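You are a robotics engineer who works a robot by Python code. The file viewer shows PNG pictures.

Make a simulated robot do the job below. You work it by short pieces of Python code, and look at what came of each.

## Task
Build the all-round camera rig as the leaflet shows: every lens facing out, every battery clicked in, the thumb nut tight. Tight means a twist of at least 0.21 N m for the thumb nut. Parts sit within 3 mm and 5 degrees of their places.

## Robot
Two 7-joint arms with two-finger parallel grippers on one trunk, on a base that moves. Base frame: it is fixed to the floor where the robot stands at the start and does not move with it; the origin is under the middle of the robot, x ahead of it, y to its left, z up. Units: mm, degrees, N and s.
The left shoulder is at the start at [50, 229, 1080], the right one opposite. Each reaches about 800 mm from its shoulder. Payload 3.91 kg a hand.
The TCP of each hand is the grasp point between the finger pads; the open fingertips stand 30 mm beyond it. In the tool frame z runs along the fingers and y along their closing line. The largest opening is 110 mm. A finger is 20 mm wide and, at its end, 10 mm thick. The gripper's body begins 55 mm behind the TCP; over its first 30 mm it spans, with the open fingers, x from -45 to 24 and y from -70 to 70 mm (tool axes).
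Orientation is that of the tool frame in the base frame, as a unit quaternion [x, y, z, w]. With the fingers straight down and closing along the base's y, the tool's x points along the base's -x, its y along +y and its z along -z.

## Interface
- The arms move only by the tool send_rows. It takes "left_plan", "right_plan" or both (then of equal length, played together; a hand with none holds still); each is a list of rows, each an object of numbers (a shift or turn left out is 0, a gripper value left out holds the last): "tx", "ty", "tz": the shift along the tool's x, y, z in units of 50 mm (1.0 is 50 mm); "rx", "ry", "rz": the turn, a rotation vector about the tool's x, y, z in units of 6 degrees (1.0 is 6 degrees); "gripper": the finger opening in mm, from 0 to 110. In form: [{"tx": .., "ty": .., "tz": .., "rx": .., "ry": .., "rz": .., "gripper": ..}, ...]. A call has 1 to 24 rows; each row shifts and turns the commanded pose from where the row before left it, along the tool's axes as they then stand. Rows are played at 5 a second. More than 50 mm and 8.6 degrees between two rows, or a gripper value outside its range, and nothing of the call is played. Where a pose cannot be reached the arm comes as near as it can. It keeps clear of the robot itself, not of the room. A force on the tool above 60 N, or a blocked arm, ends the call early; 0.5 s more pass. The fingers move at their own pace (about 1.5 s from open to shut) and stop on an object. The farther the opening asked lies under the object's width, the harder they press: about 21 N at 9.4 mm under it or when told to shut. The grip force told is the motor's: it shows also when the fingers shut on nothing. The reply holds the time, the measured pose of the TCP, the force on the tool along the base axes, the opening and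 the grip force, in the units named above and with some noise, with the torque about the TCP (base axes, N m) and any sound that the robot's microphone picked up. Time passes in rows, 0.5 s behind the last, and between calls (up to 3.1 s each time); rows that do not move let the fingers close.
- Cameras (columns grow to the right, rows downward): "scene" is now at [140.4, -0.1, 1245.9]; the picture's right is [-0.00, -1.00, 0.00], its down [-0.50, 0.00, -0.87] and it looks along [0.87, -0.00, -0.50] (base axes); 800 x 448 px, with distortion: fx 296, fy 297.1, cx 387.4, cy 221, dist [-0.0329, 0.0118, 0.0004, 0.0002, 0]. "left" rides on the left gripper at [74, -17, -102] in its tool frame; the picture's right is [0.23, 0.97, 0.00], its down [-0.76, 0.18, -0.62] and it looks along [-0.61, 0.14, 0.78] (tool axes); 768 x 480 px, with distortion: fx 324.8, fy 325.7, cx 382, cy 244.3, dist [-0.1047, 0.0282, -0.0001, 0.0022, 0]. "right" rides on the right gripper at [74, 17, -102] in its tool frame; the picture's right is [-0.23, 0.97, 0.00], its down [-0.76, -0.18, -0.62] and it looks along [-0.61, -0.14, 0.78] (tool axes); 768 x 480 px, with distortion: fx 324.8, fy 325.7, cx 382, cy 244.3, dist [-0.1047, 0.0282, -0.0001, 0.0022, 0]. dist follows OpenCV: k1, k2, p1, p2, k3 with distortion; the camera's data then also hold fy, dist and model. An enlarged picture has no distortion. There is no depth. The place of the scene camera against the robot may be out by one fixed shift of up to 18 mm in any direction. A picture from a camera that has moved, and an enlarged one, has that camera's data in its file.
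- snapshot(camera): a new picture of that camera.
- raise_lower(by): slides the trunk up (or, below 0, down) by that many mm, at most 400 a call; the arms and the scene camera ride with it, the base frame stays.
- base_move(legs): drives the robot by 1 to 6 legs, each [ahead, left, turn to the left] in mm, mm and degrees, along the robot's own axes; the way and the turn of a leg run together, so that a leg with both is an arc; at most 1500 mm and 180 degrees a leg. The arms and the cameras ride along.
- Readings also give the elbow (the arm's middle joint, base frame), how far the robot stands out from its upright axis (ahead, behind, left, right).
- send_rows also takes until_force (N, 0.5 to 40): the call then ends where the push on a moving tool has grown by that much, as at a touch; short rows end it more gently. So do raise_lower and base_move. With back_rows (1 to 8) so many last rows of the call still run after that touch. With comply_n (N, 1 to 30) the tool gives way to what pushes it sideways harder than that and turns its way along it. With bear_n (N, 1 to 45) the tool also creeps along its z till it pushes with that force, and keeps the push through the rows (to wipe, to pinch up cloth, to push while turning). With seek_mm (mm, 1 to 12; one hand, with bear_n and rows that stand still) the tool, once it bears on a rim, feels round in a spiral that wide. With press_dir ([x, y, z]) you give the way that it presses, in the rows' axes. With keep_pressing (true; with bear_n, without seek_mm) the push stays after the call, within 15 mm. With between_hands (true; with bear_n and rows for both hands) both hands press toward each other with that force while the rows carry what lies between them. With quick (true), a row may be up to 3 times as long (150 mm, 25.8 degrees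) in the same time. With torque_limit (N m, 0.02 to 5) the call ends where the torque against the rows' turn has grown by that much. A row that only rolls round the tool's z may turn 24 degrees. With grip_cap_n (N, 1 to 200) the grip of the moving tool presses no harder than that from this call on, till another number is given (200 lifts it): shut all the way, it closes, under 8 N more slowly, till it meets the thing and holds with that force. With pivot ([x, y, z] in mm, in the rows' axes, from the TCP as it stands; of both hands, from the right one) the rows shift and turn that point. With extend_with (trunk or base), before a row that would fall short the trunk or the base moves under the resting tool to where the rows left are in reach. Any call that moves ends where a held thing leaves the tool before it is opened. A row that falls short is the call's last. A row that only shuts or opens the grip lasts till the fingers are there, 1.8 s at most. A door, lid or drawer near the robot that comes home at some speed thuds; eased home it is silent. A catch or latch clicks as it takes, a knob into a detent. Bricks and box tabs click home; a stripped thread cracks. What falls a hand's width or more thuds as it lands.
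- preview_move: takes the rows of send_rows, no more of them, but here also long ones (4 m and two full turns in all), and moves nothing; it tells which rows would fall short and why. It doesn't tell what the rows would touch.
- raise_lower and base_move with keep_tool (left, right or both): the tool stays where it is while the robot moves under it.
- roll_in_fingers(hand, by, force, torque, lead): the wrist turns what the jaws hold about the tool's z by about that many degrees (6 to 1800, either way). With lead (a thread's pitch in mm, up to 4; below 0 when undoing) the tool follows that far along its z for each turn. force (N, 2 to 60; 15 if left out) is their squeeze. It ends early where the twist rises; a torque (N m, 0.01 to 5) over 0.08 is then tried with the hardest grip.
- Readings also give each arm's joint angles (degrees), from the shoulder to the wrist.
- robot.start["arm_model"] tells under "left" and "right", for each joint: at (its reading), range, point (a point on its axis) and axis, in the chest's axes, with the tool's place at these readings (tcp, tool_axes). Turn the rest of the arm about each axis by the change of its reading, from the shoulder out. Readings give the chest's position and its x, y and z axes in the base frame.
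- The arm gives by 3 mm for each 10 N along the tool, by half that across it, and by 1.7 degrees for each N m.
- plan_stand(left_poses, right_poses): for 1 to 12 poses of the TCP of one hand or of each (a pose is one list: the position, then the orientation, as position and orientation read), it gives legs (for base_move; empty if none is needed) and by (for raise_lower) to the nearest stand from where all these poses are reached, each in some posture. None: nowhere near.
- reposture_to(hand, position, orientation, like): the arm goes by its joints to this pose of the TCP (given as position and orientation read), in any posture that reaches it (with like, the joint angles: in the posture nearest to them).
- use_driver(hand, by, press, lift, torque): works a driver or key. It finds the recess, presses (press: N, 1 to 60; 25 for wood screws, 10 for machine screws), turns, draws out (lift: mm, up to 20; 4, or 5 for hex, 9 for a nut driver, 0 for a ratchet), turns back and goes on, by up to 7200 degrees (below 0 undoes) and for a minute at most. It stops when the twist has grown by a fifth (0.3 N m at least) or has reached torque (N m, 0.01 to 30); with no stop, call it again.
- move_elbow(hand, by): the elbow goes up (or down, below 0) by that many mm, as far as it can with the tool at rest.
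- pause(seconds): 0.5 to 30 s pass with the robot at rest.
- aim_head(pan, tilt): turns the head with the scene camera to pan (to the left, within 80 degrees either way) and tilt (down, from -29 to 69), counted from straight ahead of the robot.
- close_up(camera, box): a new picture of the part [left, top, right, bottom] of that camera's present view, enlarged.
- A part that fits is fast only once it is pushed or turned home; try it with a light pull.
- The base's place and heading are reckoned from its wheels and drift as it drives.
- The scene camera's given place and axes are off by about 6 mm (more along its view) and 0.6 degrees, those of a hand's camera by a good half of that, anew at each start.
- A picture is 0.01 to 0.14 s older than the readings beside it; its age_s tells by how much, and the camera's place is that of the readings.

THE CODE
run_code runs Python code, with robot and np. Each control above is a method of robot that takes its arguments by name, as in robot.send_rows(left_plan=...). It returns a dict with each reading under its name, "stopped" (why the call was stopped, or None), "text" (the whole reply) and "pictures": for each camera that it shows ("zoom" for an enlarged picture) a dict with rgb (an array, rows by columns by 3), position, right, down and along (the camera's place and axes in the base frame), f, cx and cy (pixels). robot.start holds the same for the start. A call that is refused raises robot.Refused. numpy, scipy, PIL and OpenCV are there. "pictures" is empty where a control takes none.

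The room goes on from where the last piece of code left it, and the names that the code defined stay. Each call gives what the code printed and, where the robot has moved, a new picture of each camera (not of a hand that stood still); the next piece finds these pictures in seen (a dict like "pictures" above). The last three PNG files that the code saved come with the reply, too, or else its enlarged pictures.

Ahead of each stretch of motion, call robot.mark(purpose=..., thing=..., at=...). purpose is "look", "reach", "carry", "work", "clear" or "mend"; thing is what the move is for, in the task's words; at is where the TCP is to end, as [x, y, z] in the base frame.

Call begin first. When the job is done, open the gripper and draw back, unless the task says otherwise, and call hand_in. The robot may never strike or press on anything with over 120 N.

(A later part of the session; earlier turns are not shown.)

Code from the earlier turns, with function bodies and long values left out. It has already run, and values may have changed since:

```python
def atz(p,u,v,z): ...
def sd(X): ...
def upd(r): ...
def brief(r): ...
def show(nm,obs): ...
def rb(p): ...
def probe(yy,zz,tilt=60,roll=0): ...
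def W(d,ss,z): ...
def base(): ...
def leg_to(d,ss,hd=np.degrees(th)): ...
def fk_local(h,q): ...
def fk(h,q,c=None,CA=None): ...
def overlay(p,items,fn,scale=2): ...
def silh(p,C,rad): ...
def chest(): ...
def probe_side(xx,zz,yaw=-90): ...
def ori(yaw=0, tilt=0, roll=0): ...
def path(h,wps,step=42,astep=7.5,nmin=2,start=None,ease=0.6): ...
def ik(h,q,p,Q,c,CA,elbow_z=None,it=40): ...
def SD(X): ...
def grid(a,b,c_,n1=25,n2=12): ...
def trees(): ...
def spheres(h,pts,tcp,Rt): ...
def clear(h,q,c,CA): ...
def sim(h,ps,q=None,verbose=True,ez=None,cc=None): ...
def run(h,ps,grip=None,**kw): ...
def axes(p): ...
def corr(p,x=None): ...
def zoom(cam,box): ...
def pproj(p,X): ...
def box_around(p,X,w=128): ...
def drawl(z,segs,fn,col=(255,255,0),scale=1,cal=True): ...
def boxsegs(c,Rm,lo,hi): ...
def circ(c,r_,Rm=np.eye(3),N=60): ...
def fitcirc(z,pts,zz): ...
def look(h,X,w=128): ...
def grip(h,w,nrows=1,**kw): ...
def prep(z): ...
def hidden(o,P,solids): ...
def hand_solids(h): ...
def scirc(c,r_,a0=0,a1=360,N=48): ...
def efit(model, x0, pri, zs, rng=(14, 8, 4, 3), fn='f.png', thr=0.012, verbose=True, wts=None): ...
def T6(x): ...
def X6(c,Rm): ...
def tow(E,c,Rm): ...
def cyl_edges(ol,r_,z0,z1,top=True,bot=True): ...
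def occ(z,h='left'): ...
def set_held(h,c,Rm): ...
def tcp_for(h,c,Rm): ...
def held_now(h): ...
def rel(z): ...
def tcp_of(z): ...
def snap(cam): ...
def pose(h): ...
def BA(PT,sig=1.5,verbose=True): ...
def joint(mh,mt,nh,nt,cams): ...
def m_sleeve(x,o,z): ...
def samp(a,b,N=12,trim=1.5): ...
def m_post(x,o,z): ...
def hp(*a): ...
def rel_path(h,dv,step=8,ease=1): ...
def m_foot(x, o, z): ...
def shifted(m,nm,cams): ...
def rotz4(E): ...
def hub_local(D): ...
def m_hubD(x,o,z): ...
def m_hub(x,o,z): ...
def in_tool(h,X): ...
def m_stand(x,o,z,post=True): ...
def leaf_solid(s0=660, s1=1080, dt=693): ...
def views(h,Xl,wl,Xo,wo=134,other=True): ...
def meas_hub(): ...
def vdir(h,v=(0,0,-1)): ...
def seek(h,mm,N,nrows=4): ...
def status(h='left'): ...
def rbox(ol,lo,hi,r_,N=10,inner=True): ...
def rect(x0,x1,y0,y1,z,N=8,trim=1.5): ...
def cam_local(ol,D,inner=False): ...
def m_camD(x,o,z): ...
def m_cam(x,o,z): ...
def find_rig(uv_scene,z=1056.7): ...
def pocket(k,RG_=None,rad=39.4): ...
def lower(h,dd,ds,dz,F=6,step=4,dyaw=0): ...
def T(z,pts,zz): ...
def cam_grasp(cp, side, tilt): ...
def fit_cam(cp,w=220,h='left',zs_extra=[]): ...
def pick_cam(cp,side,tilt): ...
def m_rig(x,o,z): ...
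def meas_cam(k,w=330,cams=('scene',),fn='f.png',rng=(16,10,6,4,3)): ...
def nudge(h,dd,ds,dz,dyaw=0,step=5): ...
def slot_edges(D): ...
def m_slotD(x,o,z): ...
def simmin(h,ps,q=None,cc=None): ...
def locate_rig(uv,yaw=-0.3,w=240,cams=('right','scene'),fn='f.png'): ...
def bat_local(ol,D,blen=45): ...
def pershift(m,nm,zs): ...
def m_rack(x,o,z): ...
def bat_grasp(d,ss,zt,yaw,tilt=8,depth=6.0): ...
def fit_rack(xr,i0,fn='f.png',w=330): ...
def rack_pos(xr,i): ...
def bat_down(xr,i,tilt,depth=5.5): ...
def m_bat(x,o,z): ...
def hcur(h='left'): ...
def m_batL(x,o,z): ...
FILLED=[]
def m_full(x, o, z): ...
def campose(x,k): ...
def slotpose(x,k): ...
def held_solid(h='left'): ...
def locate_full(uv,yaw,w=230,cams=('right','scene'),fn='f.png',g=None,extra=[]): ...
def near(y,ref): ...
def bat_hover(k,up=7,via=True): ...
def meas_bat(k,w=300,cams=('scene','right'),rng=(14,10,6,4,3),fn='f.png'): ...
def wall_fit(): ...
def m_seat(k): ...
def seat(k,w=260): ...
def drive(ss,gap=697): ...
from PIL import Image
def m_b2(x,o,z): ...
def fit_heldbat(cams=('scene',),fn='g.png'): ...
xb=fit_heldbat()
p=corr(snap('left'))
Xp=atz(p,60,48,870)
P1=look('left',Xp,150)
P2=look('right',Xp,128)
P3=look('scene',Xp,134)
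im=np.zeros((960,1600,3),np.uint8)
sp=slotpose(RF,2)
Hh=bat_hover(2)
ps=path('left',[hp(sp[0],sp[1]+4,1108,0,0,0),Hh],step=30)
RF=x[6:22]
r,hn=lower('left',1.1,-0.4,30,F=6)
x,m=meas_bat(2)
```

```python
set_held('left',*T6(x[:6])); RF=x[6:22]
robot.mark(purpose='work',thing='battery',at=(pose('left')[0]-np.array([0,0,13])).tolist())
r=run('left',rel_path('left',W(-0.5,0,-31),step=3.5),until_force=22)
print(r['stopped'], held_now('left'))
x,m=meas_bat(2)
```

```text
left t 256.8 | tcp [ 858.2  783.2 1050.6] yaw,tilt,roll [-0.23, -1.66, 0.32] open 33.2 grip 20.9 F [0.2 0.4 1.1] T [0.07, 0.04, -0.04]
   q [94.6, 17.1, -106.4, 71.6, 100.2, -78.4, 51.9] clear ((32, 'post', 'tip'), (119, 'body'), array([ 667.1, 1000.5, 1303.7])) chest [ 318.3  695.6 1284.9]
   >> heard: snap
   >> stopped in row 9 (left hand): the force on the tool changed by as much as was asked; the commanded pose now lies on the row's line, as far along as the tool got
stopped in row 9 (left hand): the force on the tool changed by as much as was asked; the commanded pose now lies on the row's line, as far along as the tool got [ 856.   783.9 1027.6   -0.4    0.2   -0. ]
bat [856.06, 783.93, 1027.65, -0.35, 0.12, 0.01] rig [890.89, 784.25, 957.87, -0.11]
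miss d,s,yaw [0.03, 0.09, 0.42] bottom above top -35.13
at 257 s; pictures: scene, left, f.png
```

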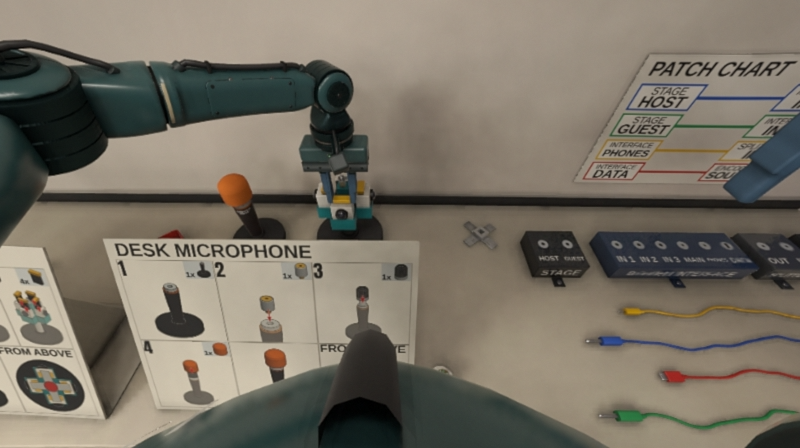

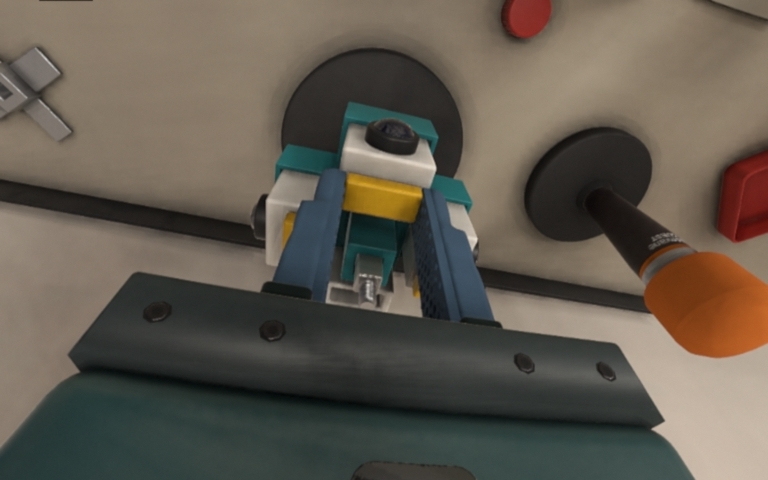

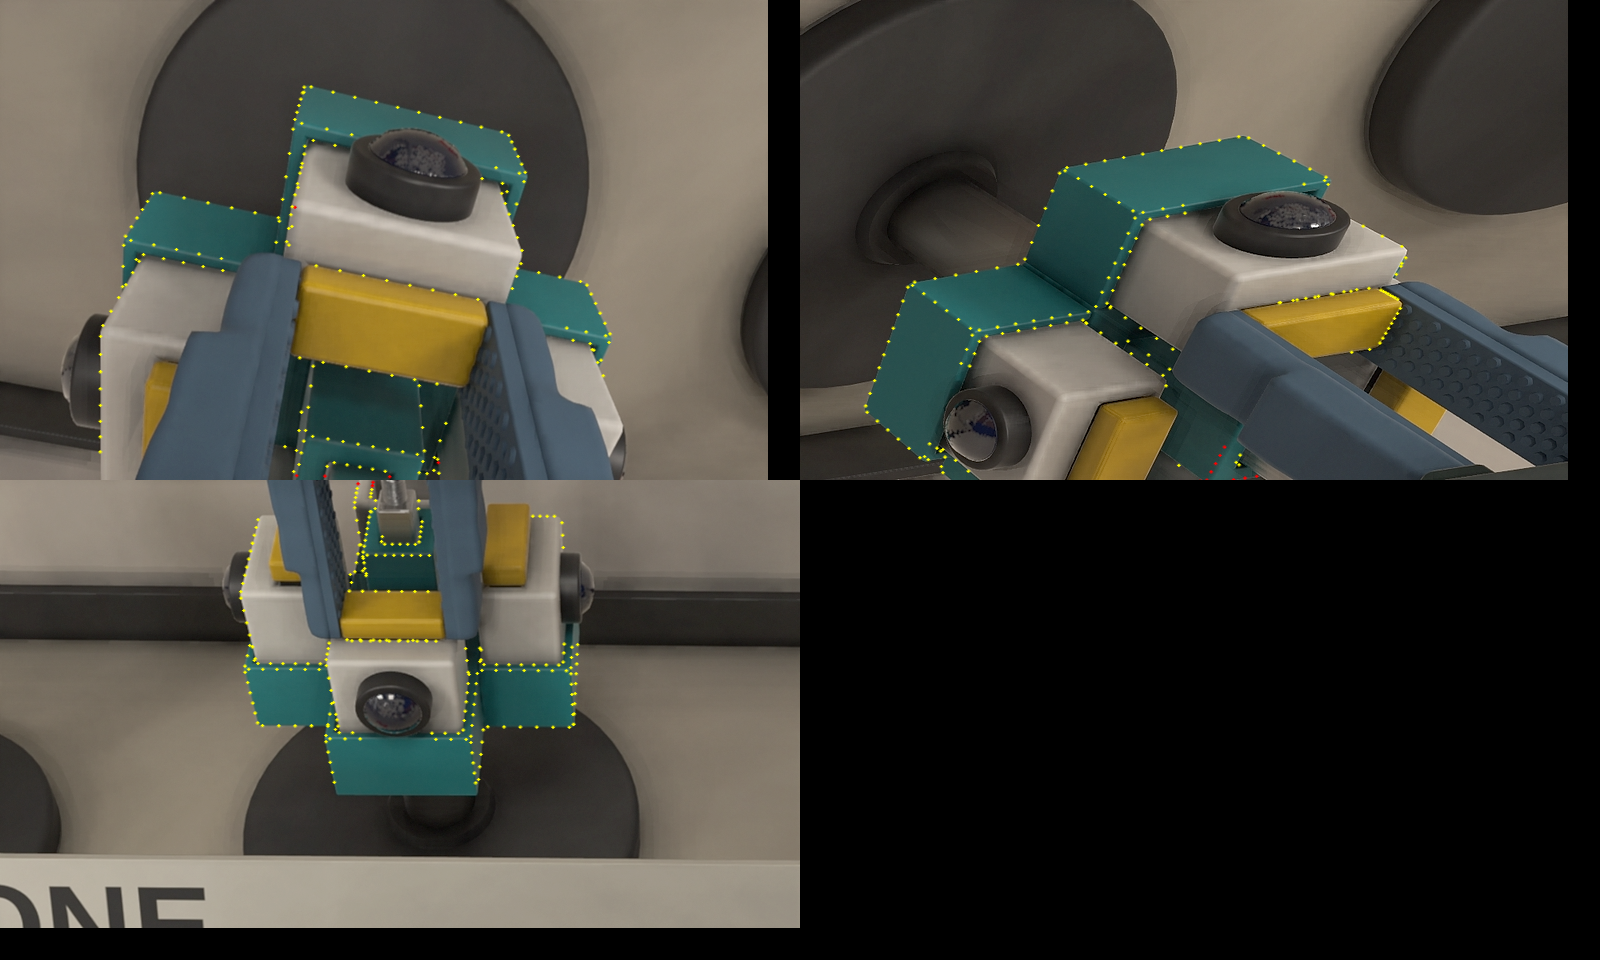

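```python
p0,Q0=pose('left')
robot.mark(purpose='clear',thing='battery',at=W(870,940,1165).tolist())
r=grip('left',45)
FILLED.append(2); RF=x[6:22]
ps=path('left',[(p0+W(-1,0,40),Q0),(W(860,810,1140),ori(18,0,0)),(W(865,945,1165),ori(89,5,0))],step=40)
q,res=simmin('left',ps); print(res)
r=run('left',ps,grip=50)
```

```text
left t 258.3 | tcp [ 857.1  783.  1049.6] yaw,tilt,roll [-0.17, -2.01, 0.57] open 45.0 grip 0.1 F [ 0.5 -0.2 -0.8] T [0.0, 0.04, 0.02]
   q [94.4, 17.0, -106.4, 71.2, 100.4, -78.9, 51.7] clear ((32, 'post', 'tip'), (119, 'body'), array([ 667.8, 1000. , 1302.7])) chest [ 318.8  695.7 1285.1]
   >> left_mean force: [0.13, 0.12, 0.02]
   >> right_mean force: [-0.06, -0.17, -0.19]
((81, 'mic', 'tip', 12), 'wall', 81, 'err', np.float64(0.0), 'elb', [613.0, 1092.0, 1373.0], [111.0, 36.0, -112.0, 77.0, 105.0, -88.0, 126.0])
left t 261.4 | tcp [ 864.5  945.2 1163.3] yaw,tilt,roll [88.87, 5.01, 0.34] open 50.1 grip 0.1 F [0.  0.7 0.4] T [-0.01, 0.0, 0.0]
   q [110.6, 35.4, -111.3, 76.8, 104.5, -88.6, 126.2] clear ((82, 'mic', 'tip'), (89, 'body'), array([ 614.5, 1091.6, 1371.1])) chest [ 318.8  695.6 1285.1]
at 261 s; pictures: scene, left
```

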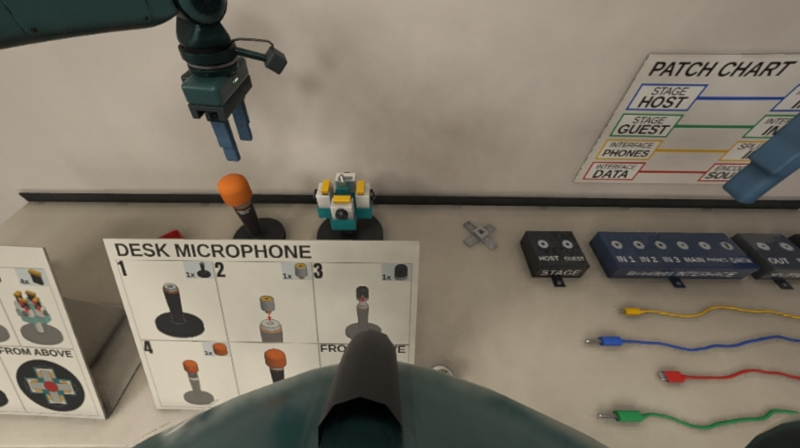

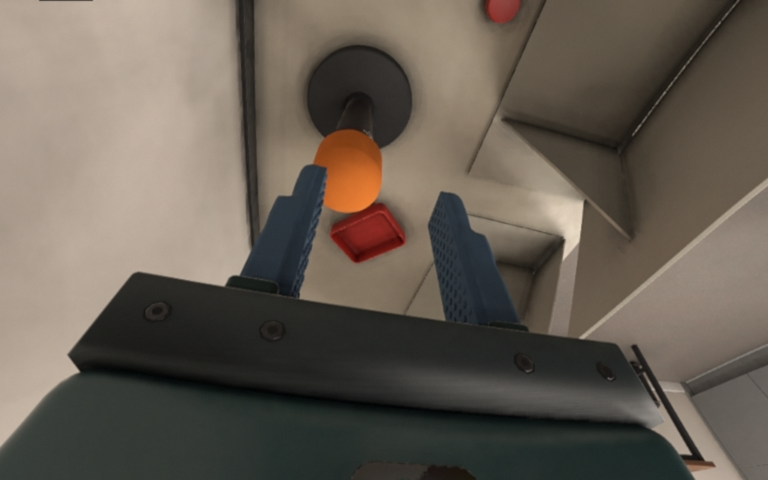

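```python
z1=look('scene',W(890,783,1022),134); Image.fromarray(z1['rgb']).save('a.png')
robot.mark(purpose='reach',thing='battery',at=W(777,1641,932).tolist())
drive(1295,gap=700)
WF=wall_fit()
```

```text
left t 266.9 | tcp [ 866.5 1536.9 1164.7] yaw,tilt,roll [87.28, 5.04, 0.36] open 50.1 grip 0.1 F [-0.4  0.6  0.1] T [-0.01, -0.02, 0.01]
   q [110.6, 35.4, -111.3, 76.8, 104.5, -88.6, 126.0] clear ((145, 'rigleaf', 'body'), (85, 'body'), array([ 621.3, 1691.9, 1371.5])) chest [ 314.9 1304.1 1285.5]
base [ 313.8 1303.2    0. ] -42.4
wall: d(s)=1004.9+0.0083 s  (0.48 deg), n=53; robot to strip 701.9; heading vs wall -0.67
at 267 s; pictures: scene, right, left, a.png
```

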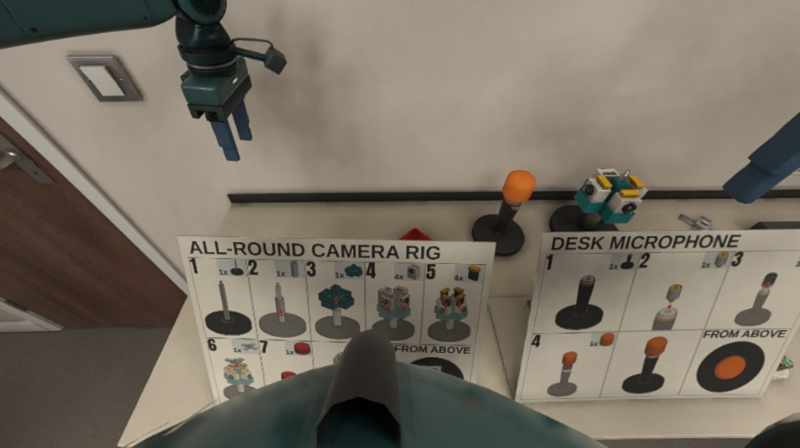

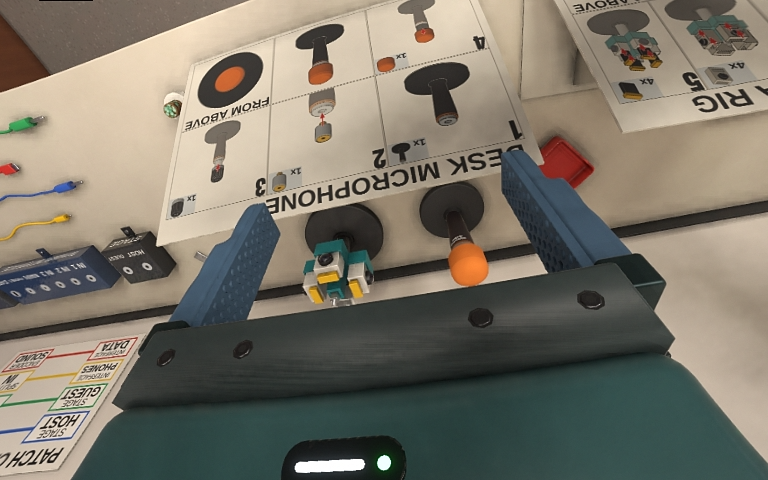

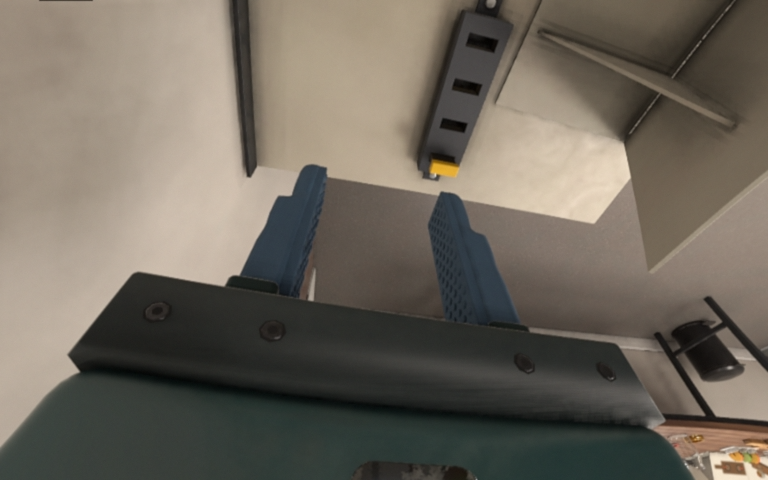

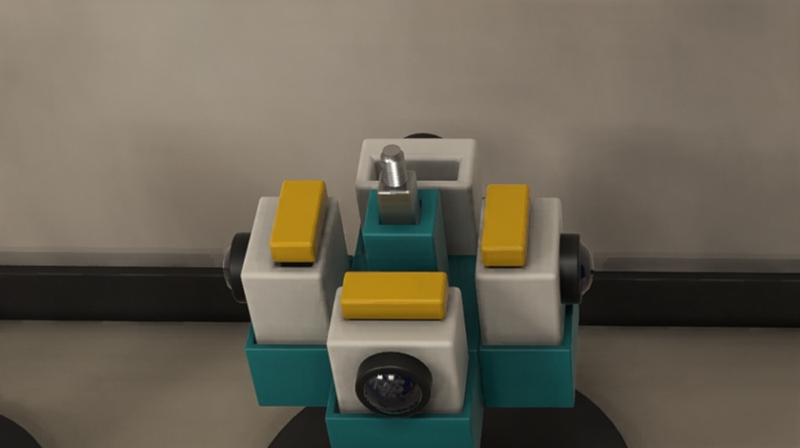

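```python
p=corr(snap('left'))
for uv,zz in [((482,42),882),((467,87),882),((453,125),882),((444,169),906),((650,272),1123)]:
    print(SD(atz(p,uv[0],uv[1],zz)))
xa=SD(atz(p,444,169,906.5))[0]
xr=fit_rack(np.array([xa[0]-1.8,xa[1]-138.45,906.5,89.2]),3,w=200)
X=SD(rack_pos(xr,3))[0]; print(X)
OFF=np.array([-20.,-9.,0])
TL=5
G,Qc=bat_grasp(X[0],X[1],907.5,xr[3],TL,5.0)
ps=path('left',[(G+W(42,-15,130),Qc),(G+W(3,0,32),Qc)])
q,res=simmin('left',ps); print(res)
```

```text
[[ 771.2 1505.5  882. ]]
[[ 771.2 1552.   882. ]]
[[ 772.6 1597.5  882. ]]
[[ 772.6 1644.2  906. ]]
[[ 683.5 1570.8 1123. ]]
fit [770.44, 1507.24, 906.15, 89.51] +- [2.08, 0.75, 1.34, 0.86] [(53, 0.48)]
[ 771.6 1645.7  906.1]
((58, 'rigleaf', 'body', 4), 'wall', 92, 'err', np.float64(0.0), 'elb', [557.0, 1779.0, 1295.0], [96.0, 57.0, -123.0, 96.0, 86.0, -65.0, 131.0])
at 267 s; pictures: f.png
```

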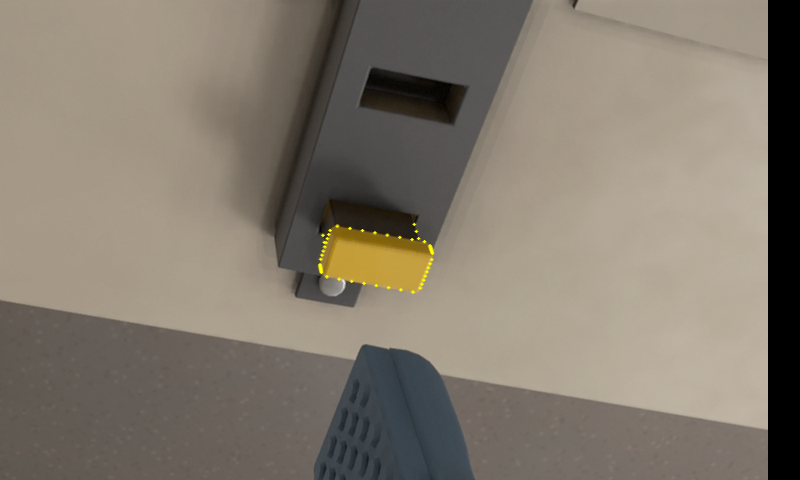

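```python
robot.mark(purpose='reach',thing='battery',at=G.tolist())
r=run('left',ps,grip=50)
xr[2]=907.3
xr=fit_rack(xr,3,w=250)
print(SD(rack_pos(xr,3)))
```

```text
left t 268.7 | tcp [ 774.5 1641.9  966.7] yaw,tilt,roll [89.32, 5.01, 0.03] open 50.1 grip 0.1 F [ 0.9  0.2 -0.2] T [0.01, 0.01, 0.01]
   q [95.9, 57.1, -122.1, 96.4, 86.1, -65.9, 130.5] clear ((62, 'rigleaf', 'body'), (175, 'body'), array([ 556.4, 1779.5, 1293.8])) chest [ 314.9 1303.8 1285.5]
fit [770.5, 1505.55, 907.6, 89.33] +- [1.55, 0.34, 0.63, 0.63] [(51, 0.16)]
[[ 772.1 1644.   907.6]]
at 269 s; pictures: scene, left, f.png
```

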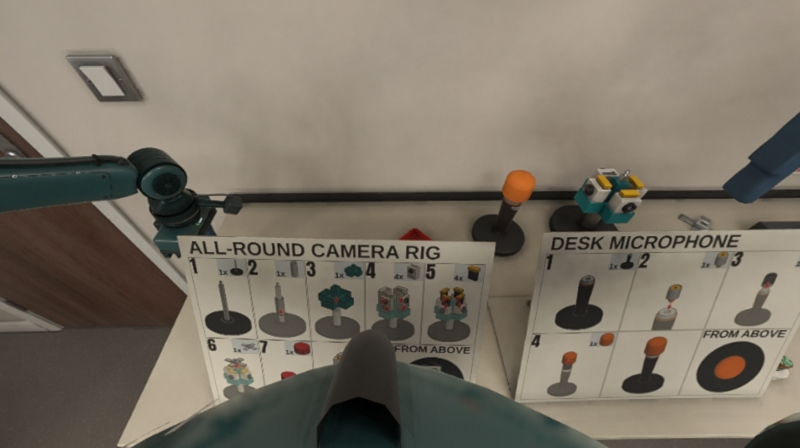

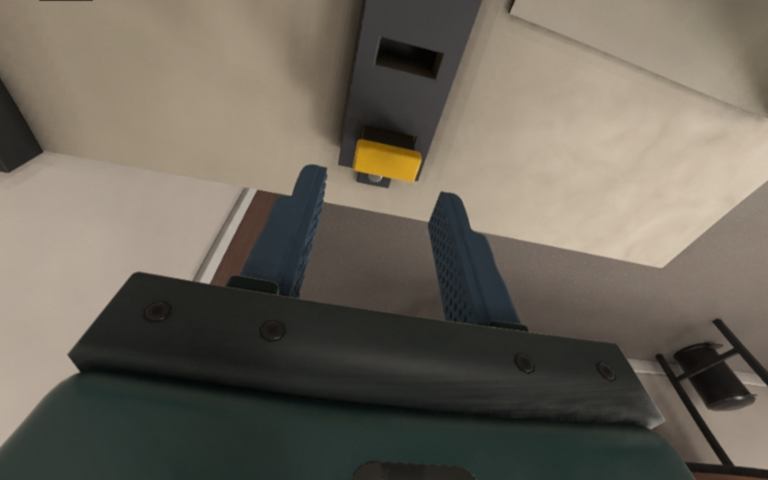

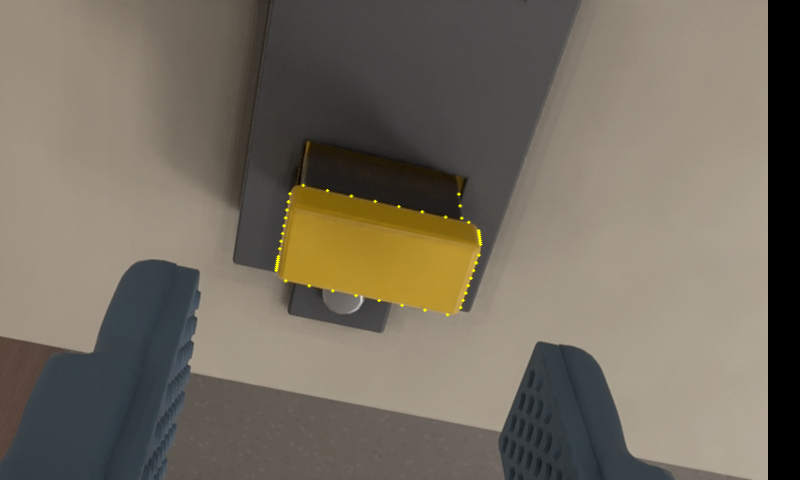

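```python
xr,e=bat_down(xr,3,TL,5.8)
```

```text
left t 270.2 | tcp [ 772.6 1642.4  931.5] yaw,tilt,roll [89.33, 4.92, 0.09] open 48.1 grip 0.0 F [ 0.8 -0.3 -0.3] T [-0.01, 0.01, -0.01]
   q [91.0, 55.3, -122.3, 93.6, 84.1, -61.8, 131.1] clear ((57, 'rigleaf', 'fore'), (177, 'body'), array([ 564.3, 1773.5, 1278.2])) chest [ 315.  1303.8 1285.5]
fit [770.92, 1506.09, 907.49, 89.64] +- [1.78, 0.45, 0.71, 0.75] [(51, 0.52)]
cap top minus tip centre (d,s,z) [-0.8 -0.4  5.9]
at 270 s; pictures: scene, left, f.png
```

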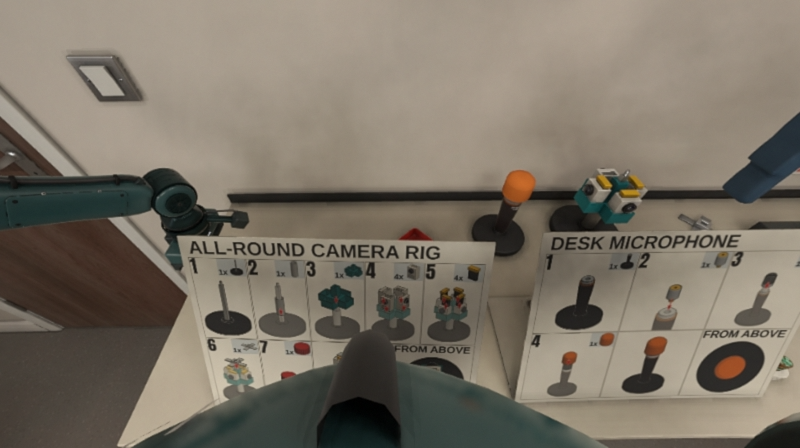

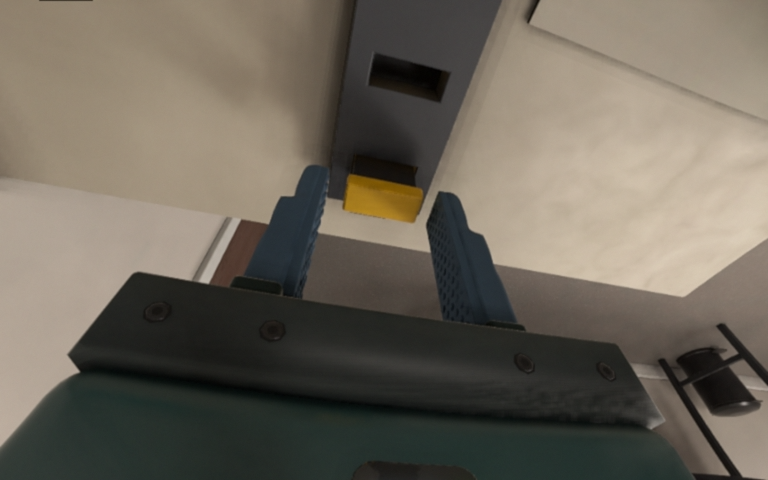

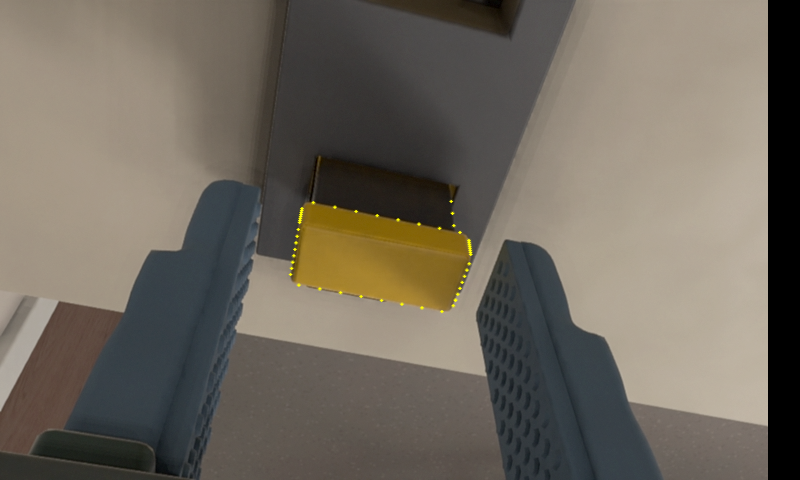

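```python
r=grip('left',0)
pp,QQ=pose('left'); tip=pp+QQ.apply([0,0,30])
e=SD(rack_pos(xr,3)-tip)[0]; print(e)
set_held('left',rack_pos(xr,3)-W(e[0],0,0),T6([0,0,0,xr[3],0,0])[1])
robot.mark(purpose='carry',thing='battery',at=W(925,783,1052).tolist())
r=run('left',rel_path('left',W(0,0,26)),until_force=8)
print(r['stopped'], held_now('left'))
ps=path('left',[hp(784,1642,970,87,0,0),hp(840,1555,1075,50,0,0),hp(890,1415,1140,0,0,0)])
q,res=simmin('left',ps); print(res)
```

```text
left t 271.0 | tcp [ 772.2 1643.4  932.9] yaw,tilt,roll [89.34, 5.02, 0.09] open 33.1 grip 20.8 F [ 0.4 -0.  -1.3] T [0.03, -0.03, 0.0]
   q [91.1, 55.4, -122.3, 93.7, 84.1, -61.9, 131.1] clear ((57, 'rigleaf', 'fore'), (177, 'body'), array([ 563.9, 1773.8, 1278.5])) chest [ 315.  1303.8 1285.5]
   >> left_mean force: [-0.12, 0.12, -0.37]
   >> right_mean force: [-0.17, -0.3, -0.22]
[-0.4 -1.5  4.5]
left t 272.4 | tcp [ 772.7 1641.8  958.2] yaw,tilt,roll [89.28, 5.0, 0.08] open 33.1 grip 21.1 F [-0.3 -0.4 -1.1] T [0.05, 0.01, 0.01]
   q [95.1, 56.7, -122.7, 96.0, 85.7, -64.7, 130.8] clear ((63, 'rigleaf', 'fore'), (177, 'body'), array([ 558.3, 1778.2, 1291.2])) chest [ 315.  1303.7 1285.5]
None [ 772.7 1642.9  932.9   89.6    0.    -0. ]
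((54, 'rigleaf', 'body', 1), 'wall', 90, 'err', np.float64(0.0), 'elb', [656.0, 1623.0, 1362.0], [106.0, 22.0, -104.0, 71.0, 103.0, -84.0, 48.0])
at 272 s; pictures: scene, left
```

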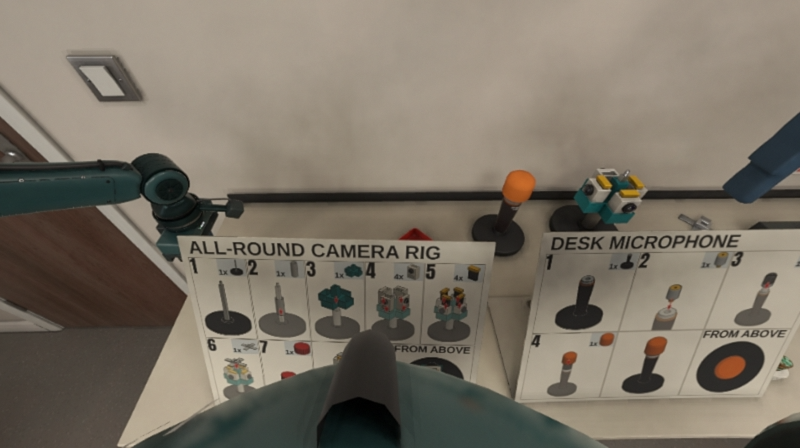

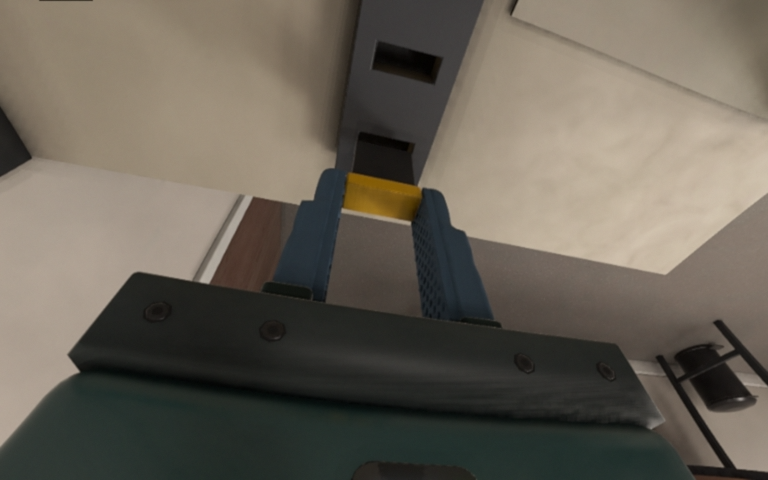

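```python
r=run('left',ps)
drive(690,gap=697)
WF=wall_fit()
```

```text
left t 275.4 | tcp [ 889.1 1414.4 1165.4] yaw,tilt,roll [0.08, 5.07, 0.01] open 33.1 grip 20.8 F [-0.2  0.5 -0.9] T [0.02, -0.01, 0.0]
   q [105.8, 21.9, -103.7, 70.5, 102.6, -84.4, 48.0] clear ((161, 'rigleaf', 'cam'), (92, 'body'), array([ 655.9, 1624.1, 1361.3])) chest [ 315.  1303.7 1285.5]
left t 281.3 | tcp [ 887.   786.8 1166.5] yaw,tilt,roll [-0.53, 5.16, -0.12] open 33.1 grip 21.4 F [ 0.5 -0.7 -0.7] T [-0.04, 0.02, 0.01]
   q [105.8, 22.0, -103.7, 70.7, 102.5, -84.3, 47.7] clear ((80, 'post', 'tip'), (95, 'body'), array([ 654.8,  998. , 1361.2])) chest [ 312.   679.2 1285.7]
base [313.1 681.    0. ] -42.8
wall: d(s)=1007.4+0.0083 s  (0.48 deg), n=79; robot to strip 700.0; heading vs wall -1.07
at 281 s; pictures: scene, right, left
```

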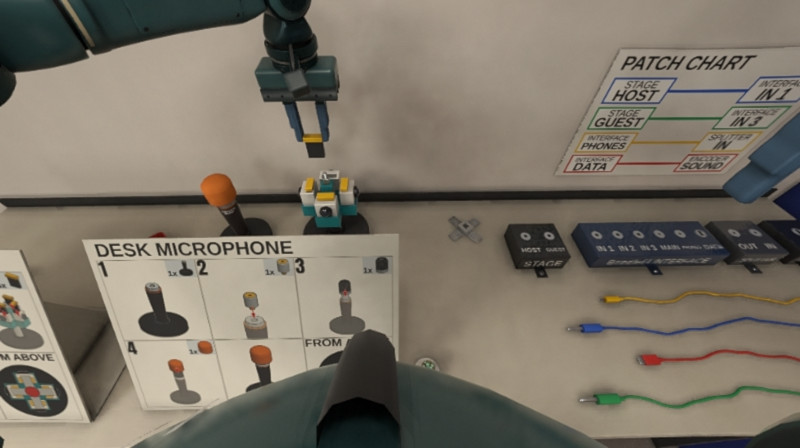

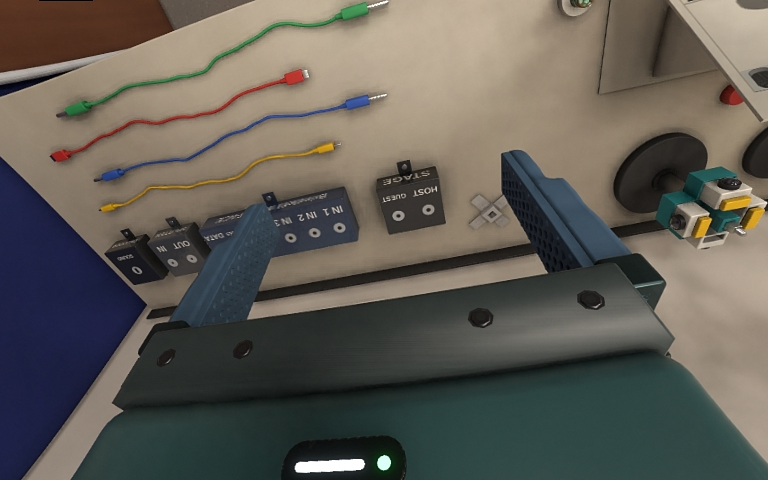

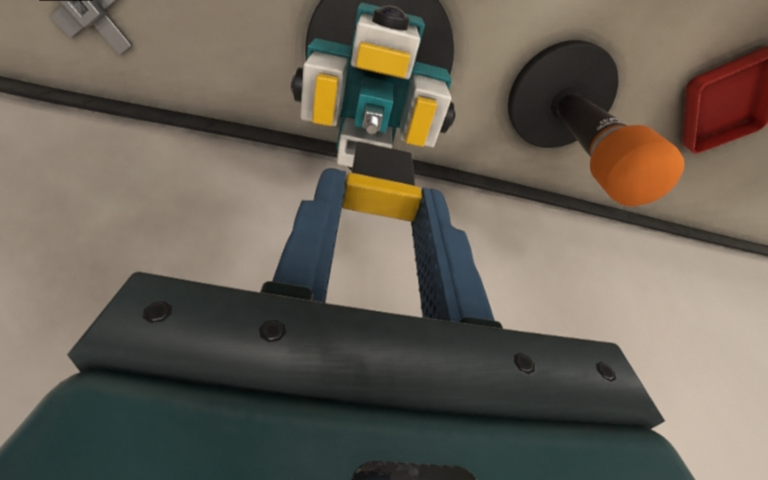

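```python
RF=locate_full((372,129),-0.2,extra=held_solid())[:16]
print(RF[:4])
xb=fit_heldbat()
z=zoom('scene',[0,345,134,420]); Image.fromarray(z['rgb']).save('a.png')
```

```text
fit [894.67, 779.4, 958.11, -0.05, -0.02, -0.15, 0.0, 0.17, 0.02, -0.01, -0.24, 0.42, -0.08, -0.17, -0.2, 0.26, -0.86, -1.34, 1.06, -0.61, 1.4, 1.28] +- [0.14, 0.07, 0.4, 0.08, 0.22, 0.15, 0.53, 0.16, 0.25, 0.46, 0.27, 0.13, 0.54, 0.14, 0.21, 0.41, 0.52, 0.59, 0.66, 0.82, 0.22, 0.81] [(280, 0.43), (257, 0.54), (309, 0.44)]
[894.7 779.4 958.1  -0.1]
fit [889.16, 787.02, 1141.41, -0.61, 0.07, -0.36, 0.48, 1.94, 1.4] +- [0.42, 0.31, 0.5, 0.5, 0.33, 0.44, 1.51, 0.4, 1.05] [(41, 0.31), (42, 0.42)]
[ 1.   0.3  0.3 -0.4  0.2 -0.1] [0.5 1.9 1.4]
at 281 s; pictures: f.png, g.png, a.png
```

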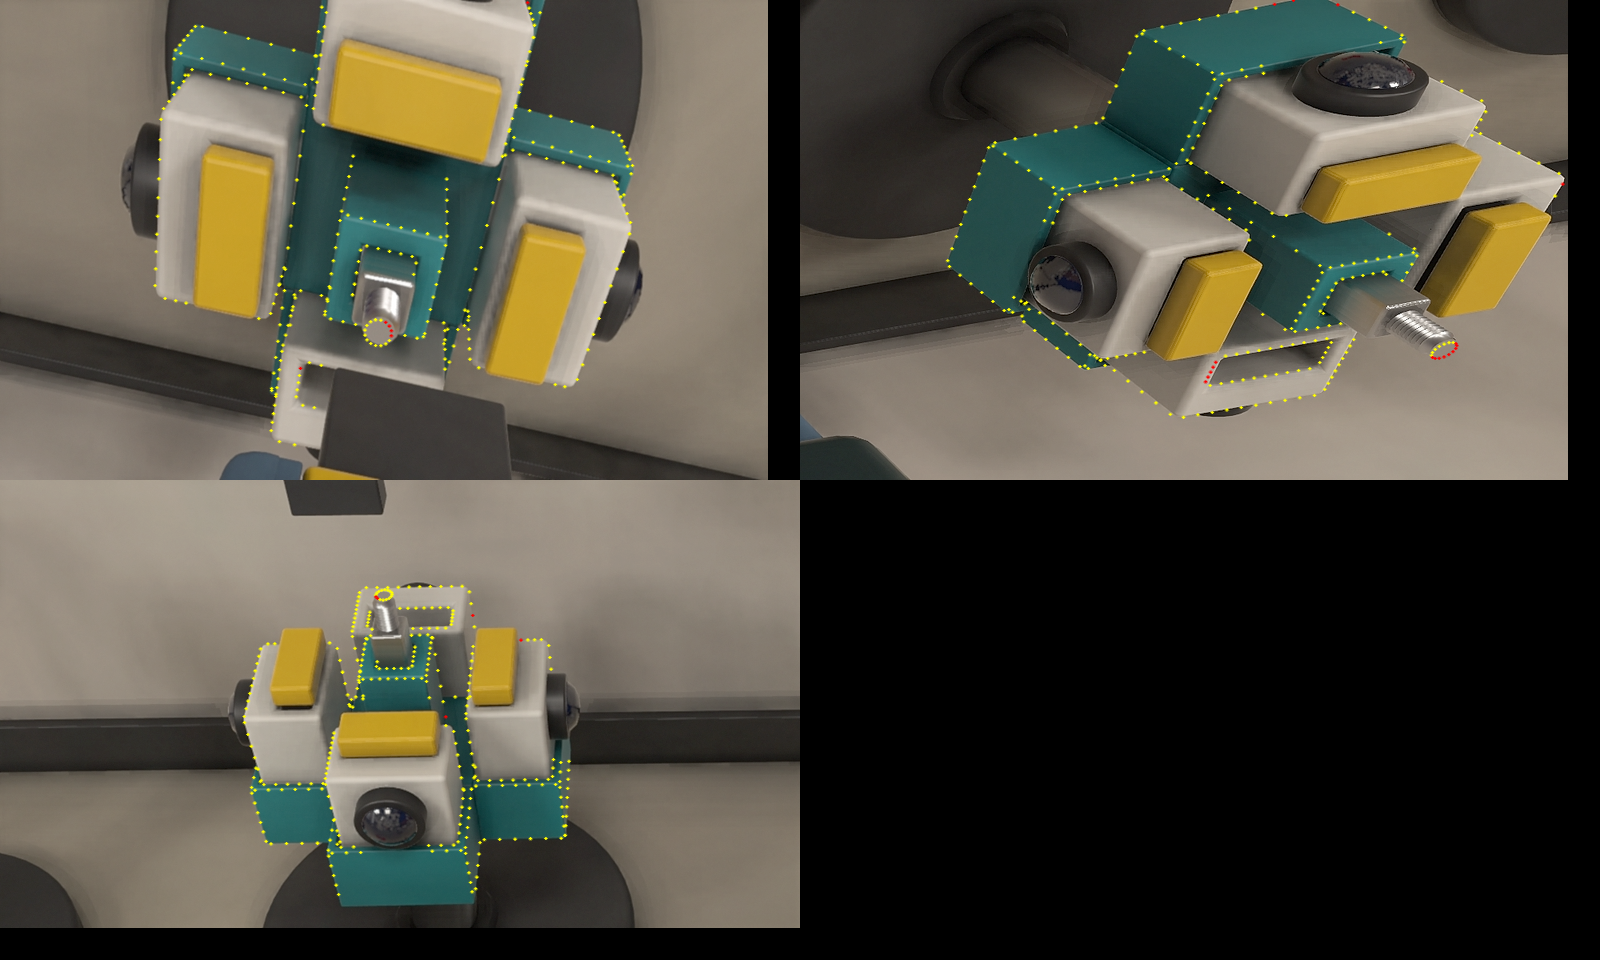

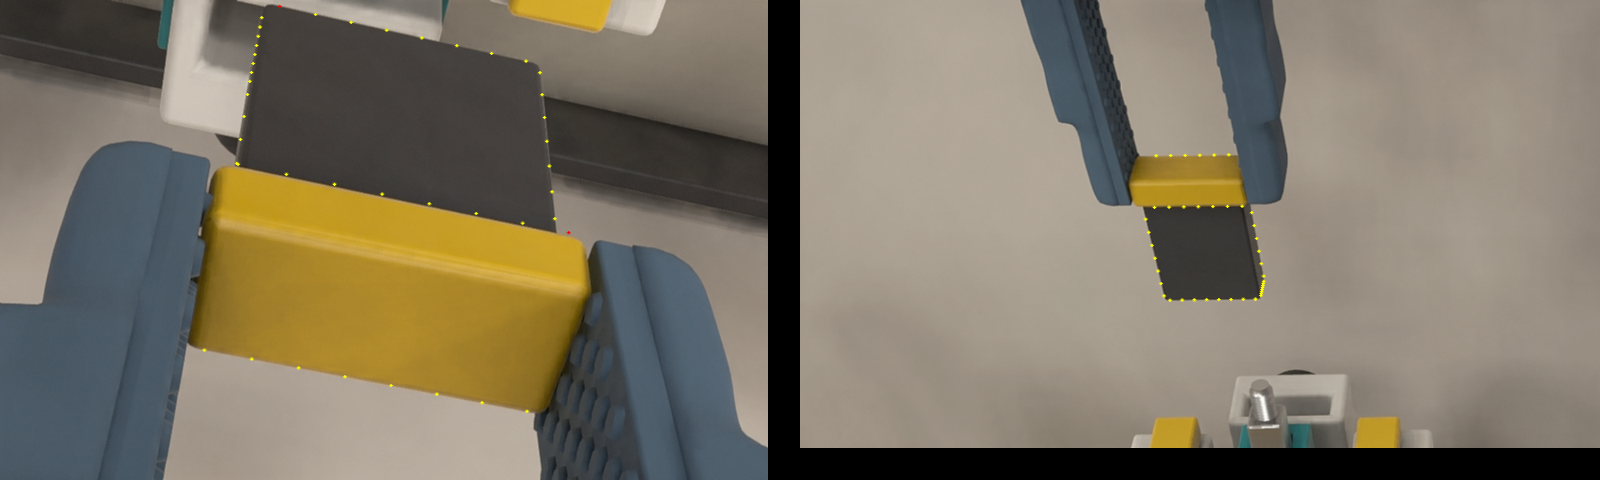

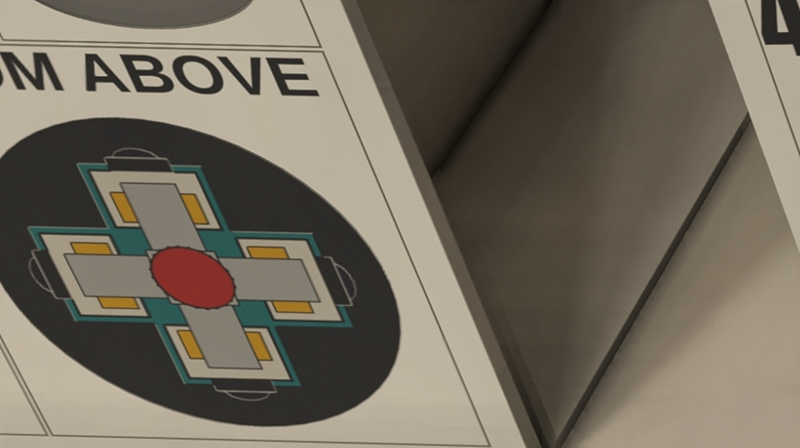

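```python
set_held('left',*T6(xb[:6]))
sp=slotpose(RF,0); print(sp)
Hh=bat_hover(0,up=5)
ps=path('left',[hp(sp[0]-3,sp[1]+1,1115,0,0,0),Hh],step=30)
q,res=simmin('left',ps); print(res)
robot.mark(purpose='carry',thing='battery',at=(Hh[0]-np.array([0,0,39])).tolist())
r=run('left',ps)
x,m=meas_bat(0)
```

```text
[ 930.3  779.2 1019.5   -0.     0.     0. ]
((1000000000.0,), 'wall', 54, 'err', np.float64(0.0), 'elb', [672.0, 958.0, 1317.0], [97.0, 14.0, -106.0, 56.0, 100.0, -79.0, 41.0])
left t 282.6 | tcp [ 928.3  779.  1094.6] yaw,tilt,roll [-0.25, 5.12, 0.55] open 33.1 grip 20.9 F [-0.2 -0.1  0.5] T [-0.01, -0.03, 0.0]
   q [96.4, 14.6, -104.0, 55.5, 98.4, -79.8, 41.3] clear ((26, 'post', 'tip'), (53, 'body'), array([ 673. ,  958.6, 1314.9])) chest [ 312.5  679.1 1285.7]
bat [930.31, 779.59, 1070.02, -0.25, 0.22, 0.3] rig [895.03, 780.86, 956.7, -0.08]
miss d,s,yaw [0.56, 0.81, 0.21] bottom above top 8.42
at 283 s; pictures: scene, left, f.png
```

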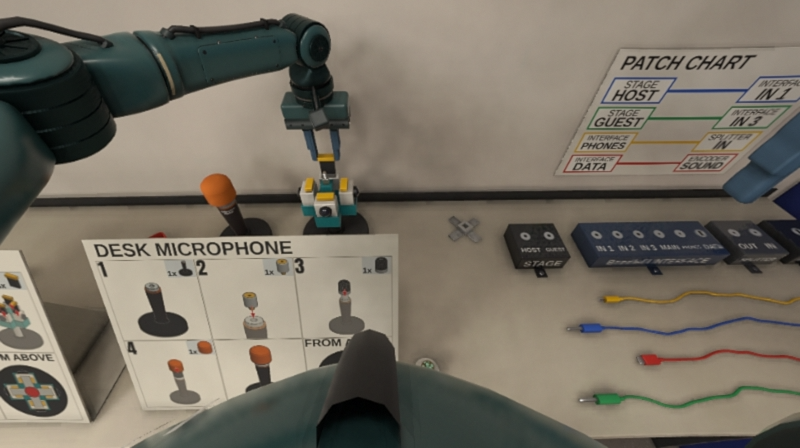

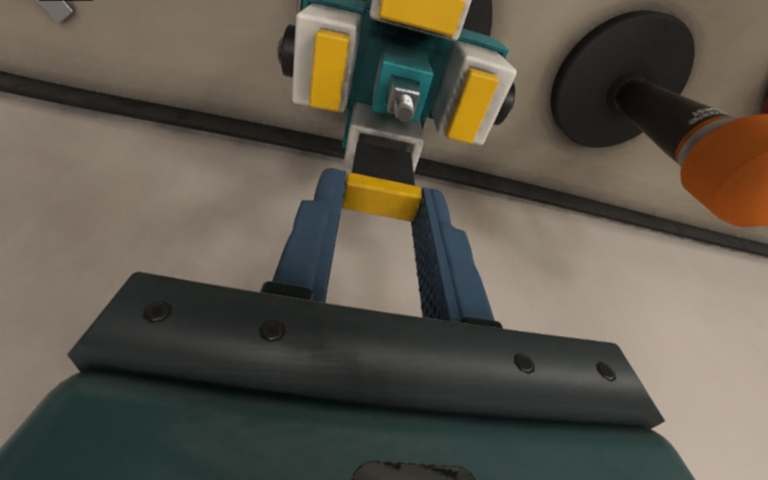

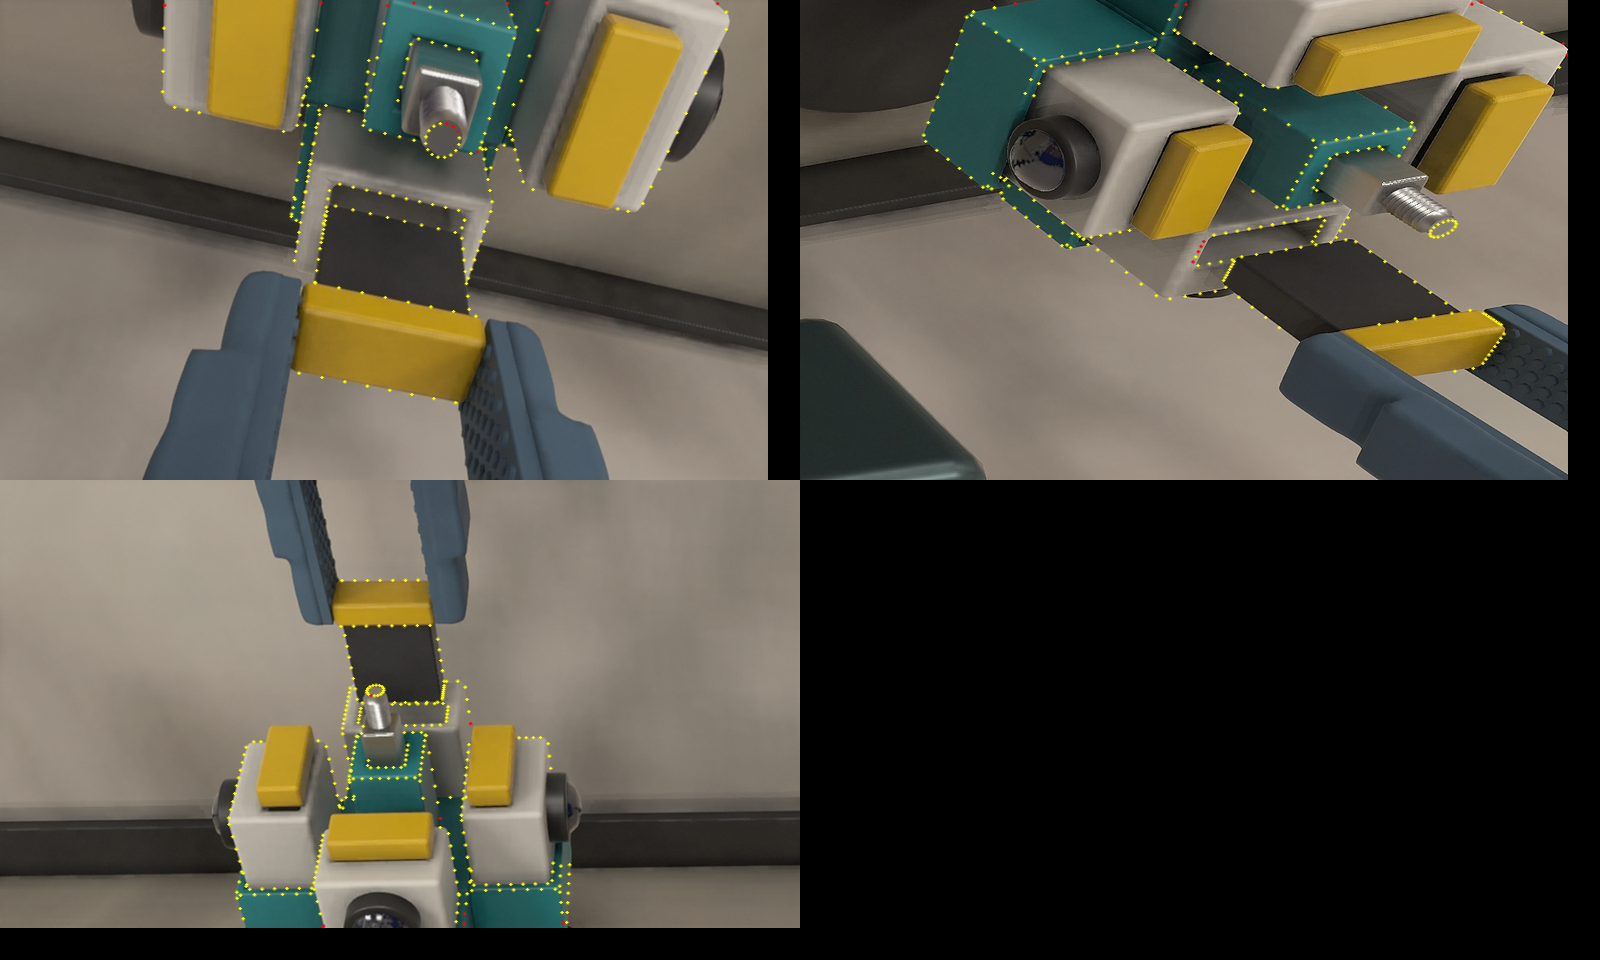

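```python
set_held('left',*T6(x[:6])); RF=x[6:22]
r,hn=lower('left',0.5,0.7,35,F=6)
print(r['stopped'])
x,m=meas_bat(0)
```

```text
left t 285.2 | tcp [ 928.7  779.7 1067. ] yaw,tilt,roll [-0.2, 5.1, 0.39] open 33.1 grip 21.0 F [ 0.5 -0.6 -1.9] T [-0.05, -0.05, 0.01]
   q [94.3, 14.2, -106.1, 55.1, 98.4, -76.6, 41.3] clear ((18, 'post', 'tip'), (53, 'body'), array([ 674.2,  956.7, 1303. ])) chest [ 312.4  679.1 1285.6]
   >> stopped in row 9 (left hand): the force on the tool changed by as much as was asked; the commanded pose now lies on the row's line, as far along as the tool got
held [930.66, 780.21, 1042.43, -0.22, 0.24, 0.14]
stopped in row 9 (left hand): the force on the tool changed by as much as was asked; the commanded pose now lies on the row's line, as far along as the tool got
bat [930.66, 780.09, 1042.44, -0.25, 0.34, 0.13] rig [895.34, 780.83, 958.06, -0.08]
miss d,s,yaw [0.69, 0.45, 0.24] bottom above top -20.51
at 285 s; pictures: scene, left, f.png
```

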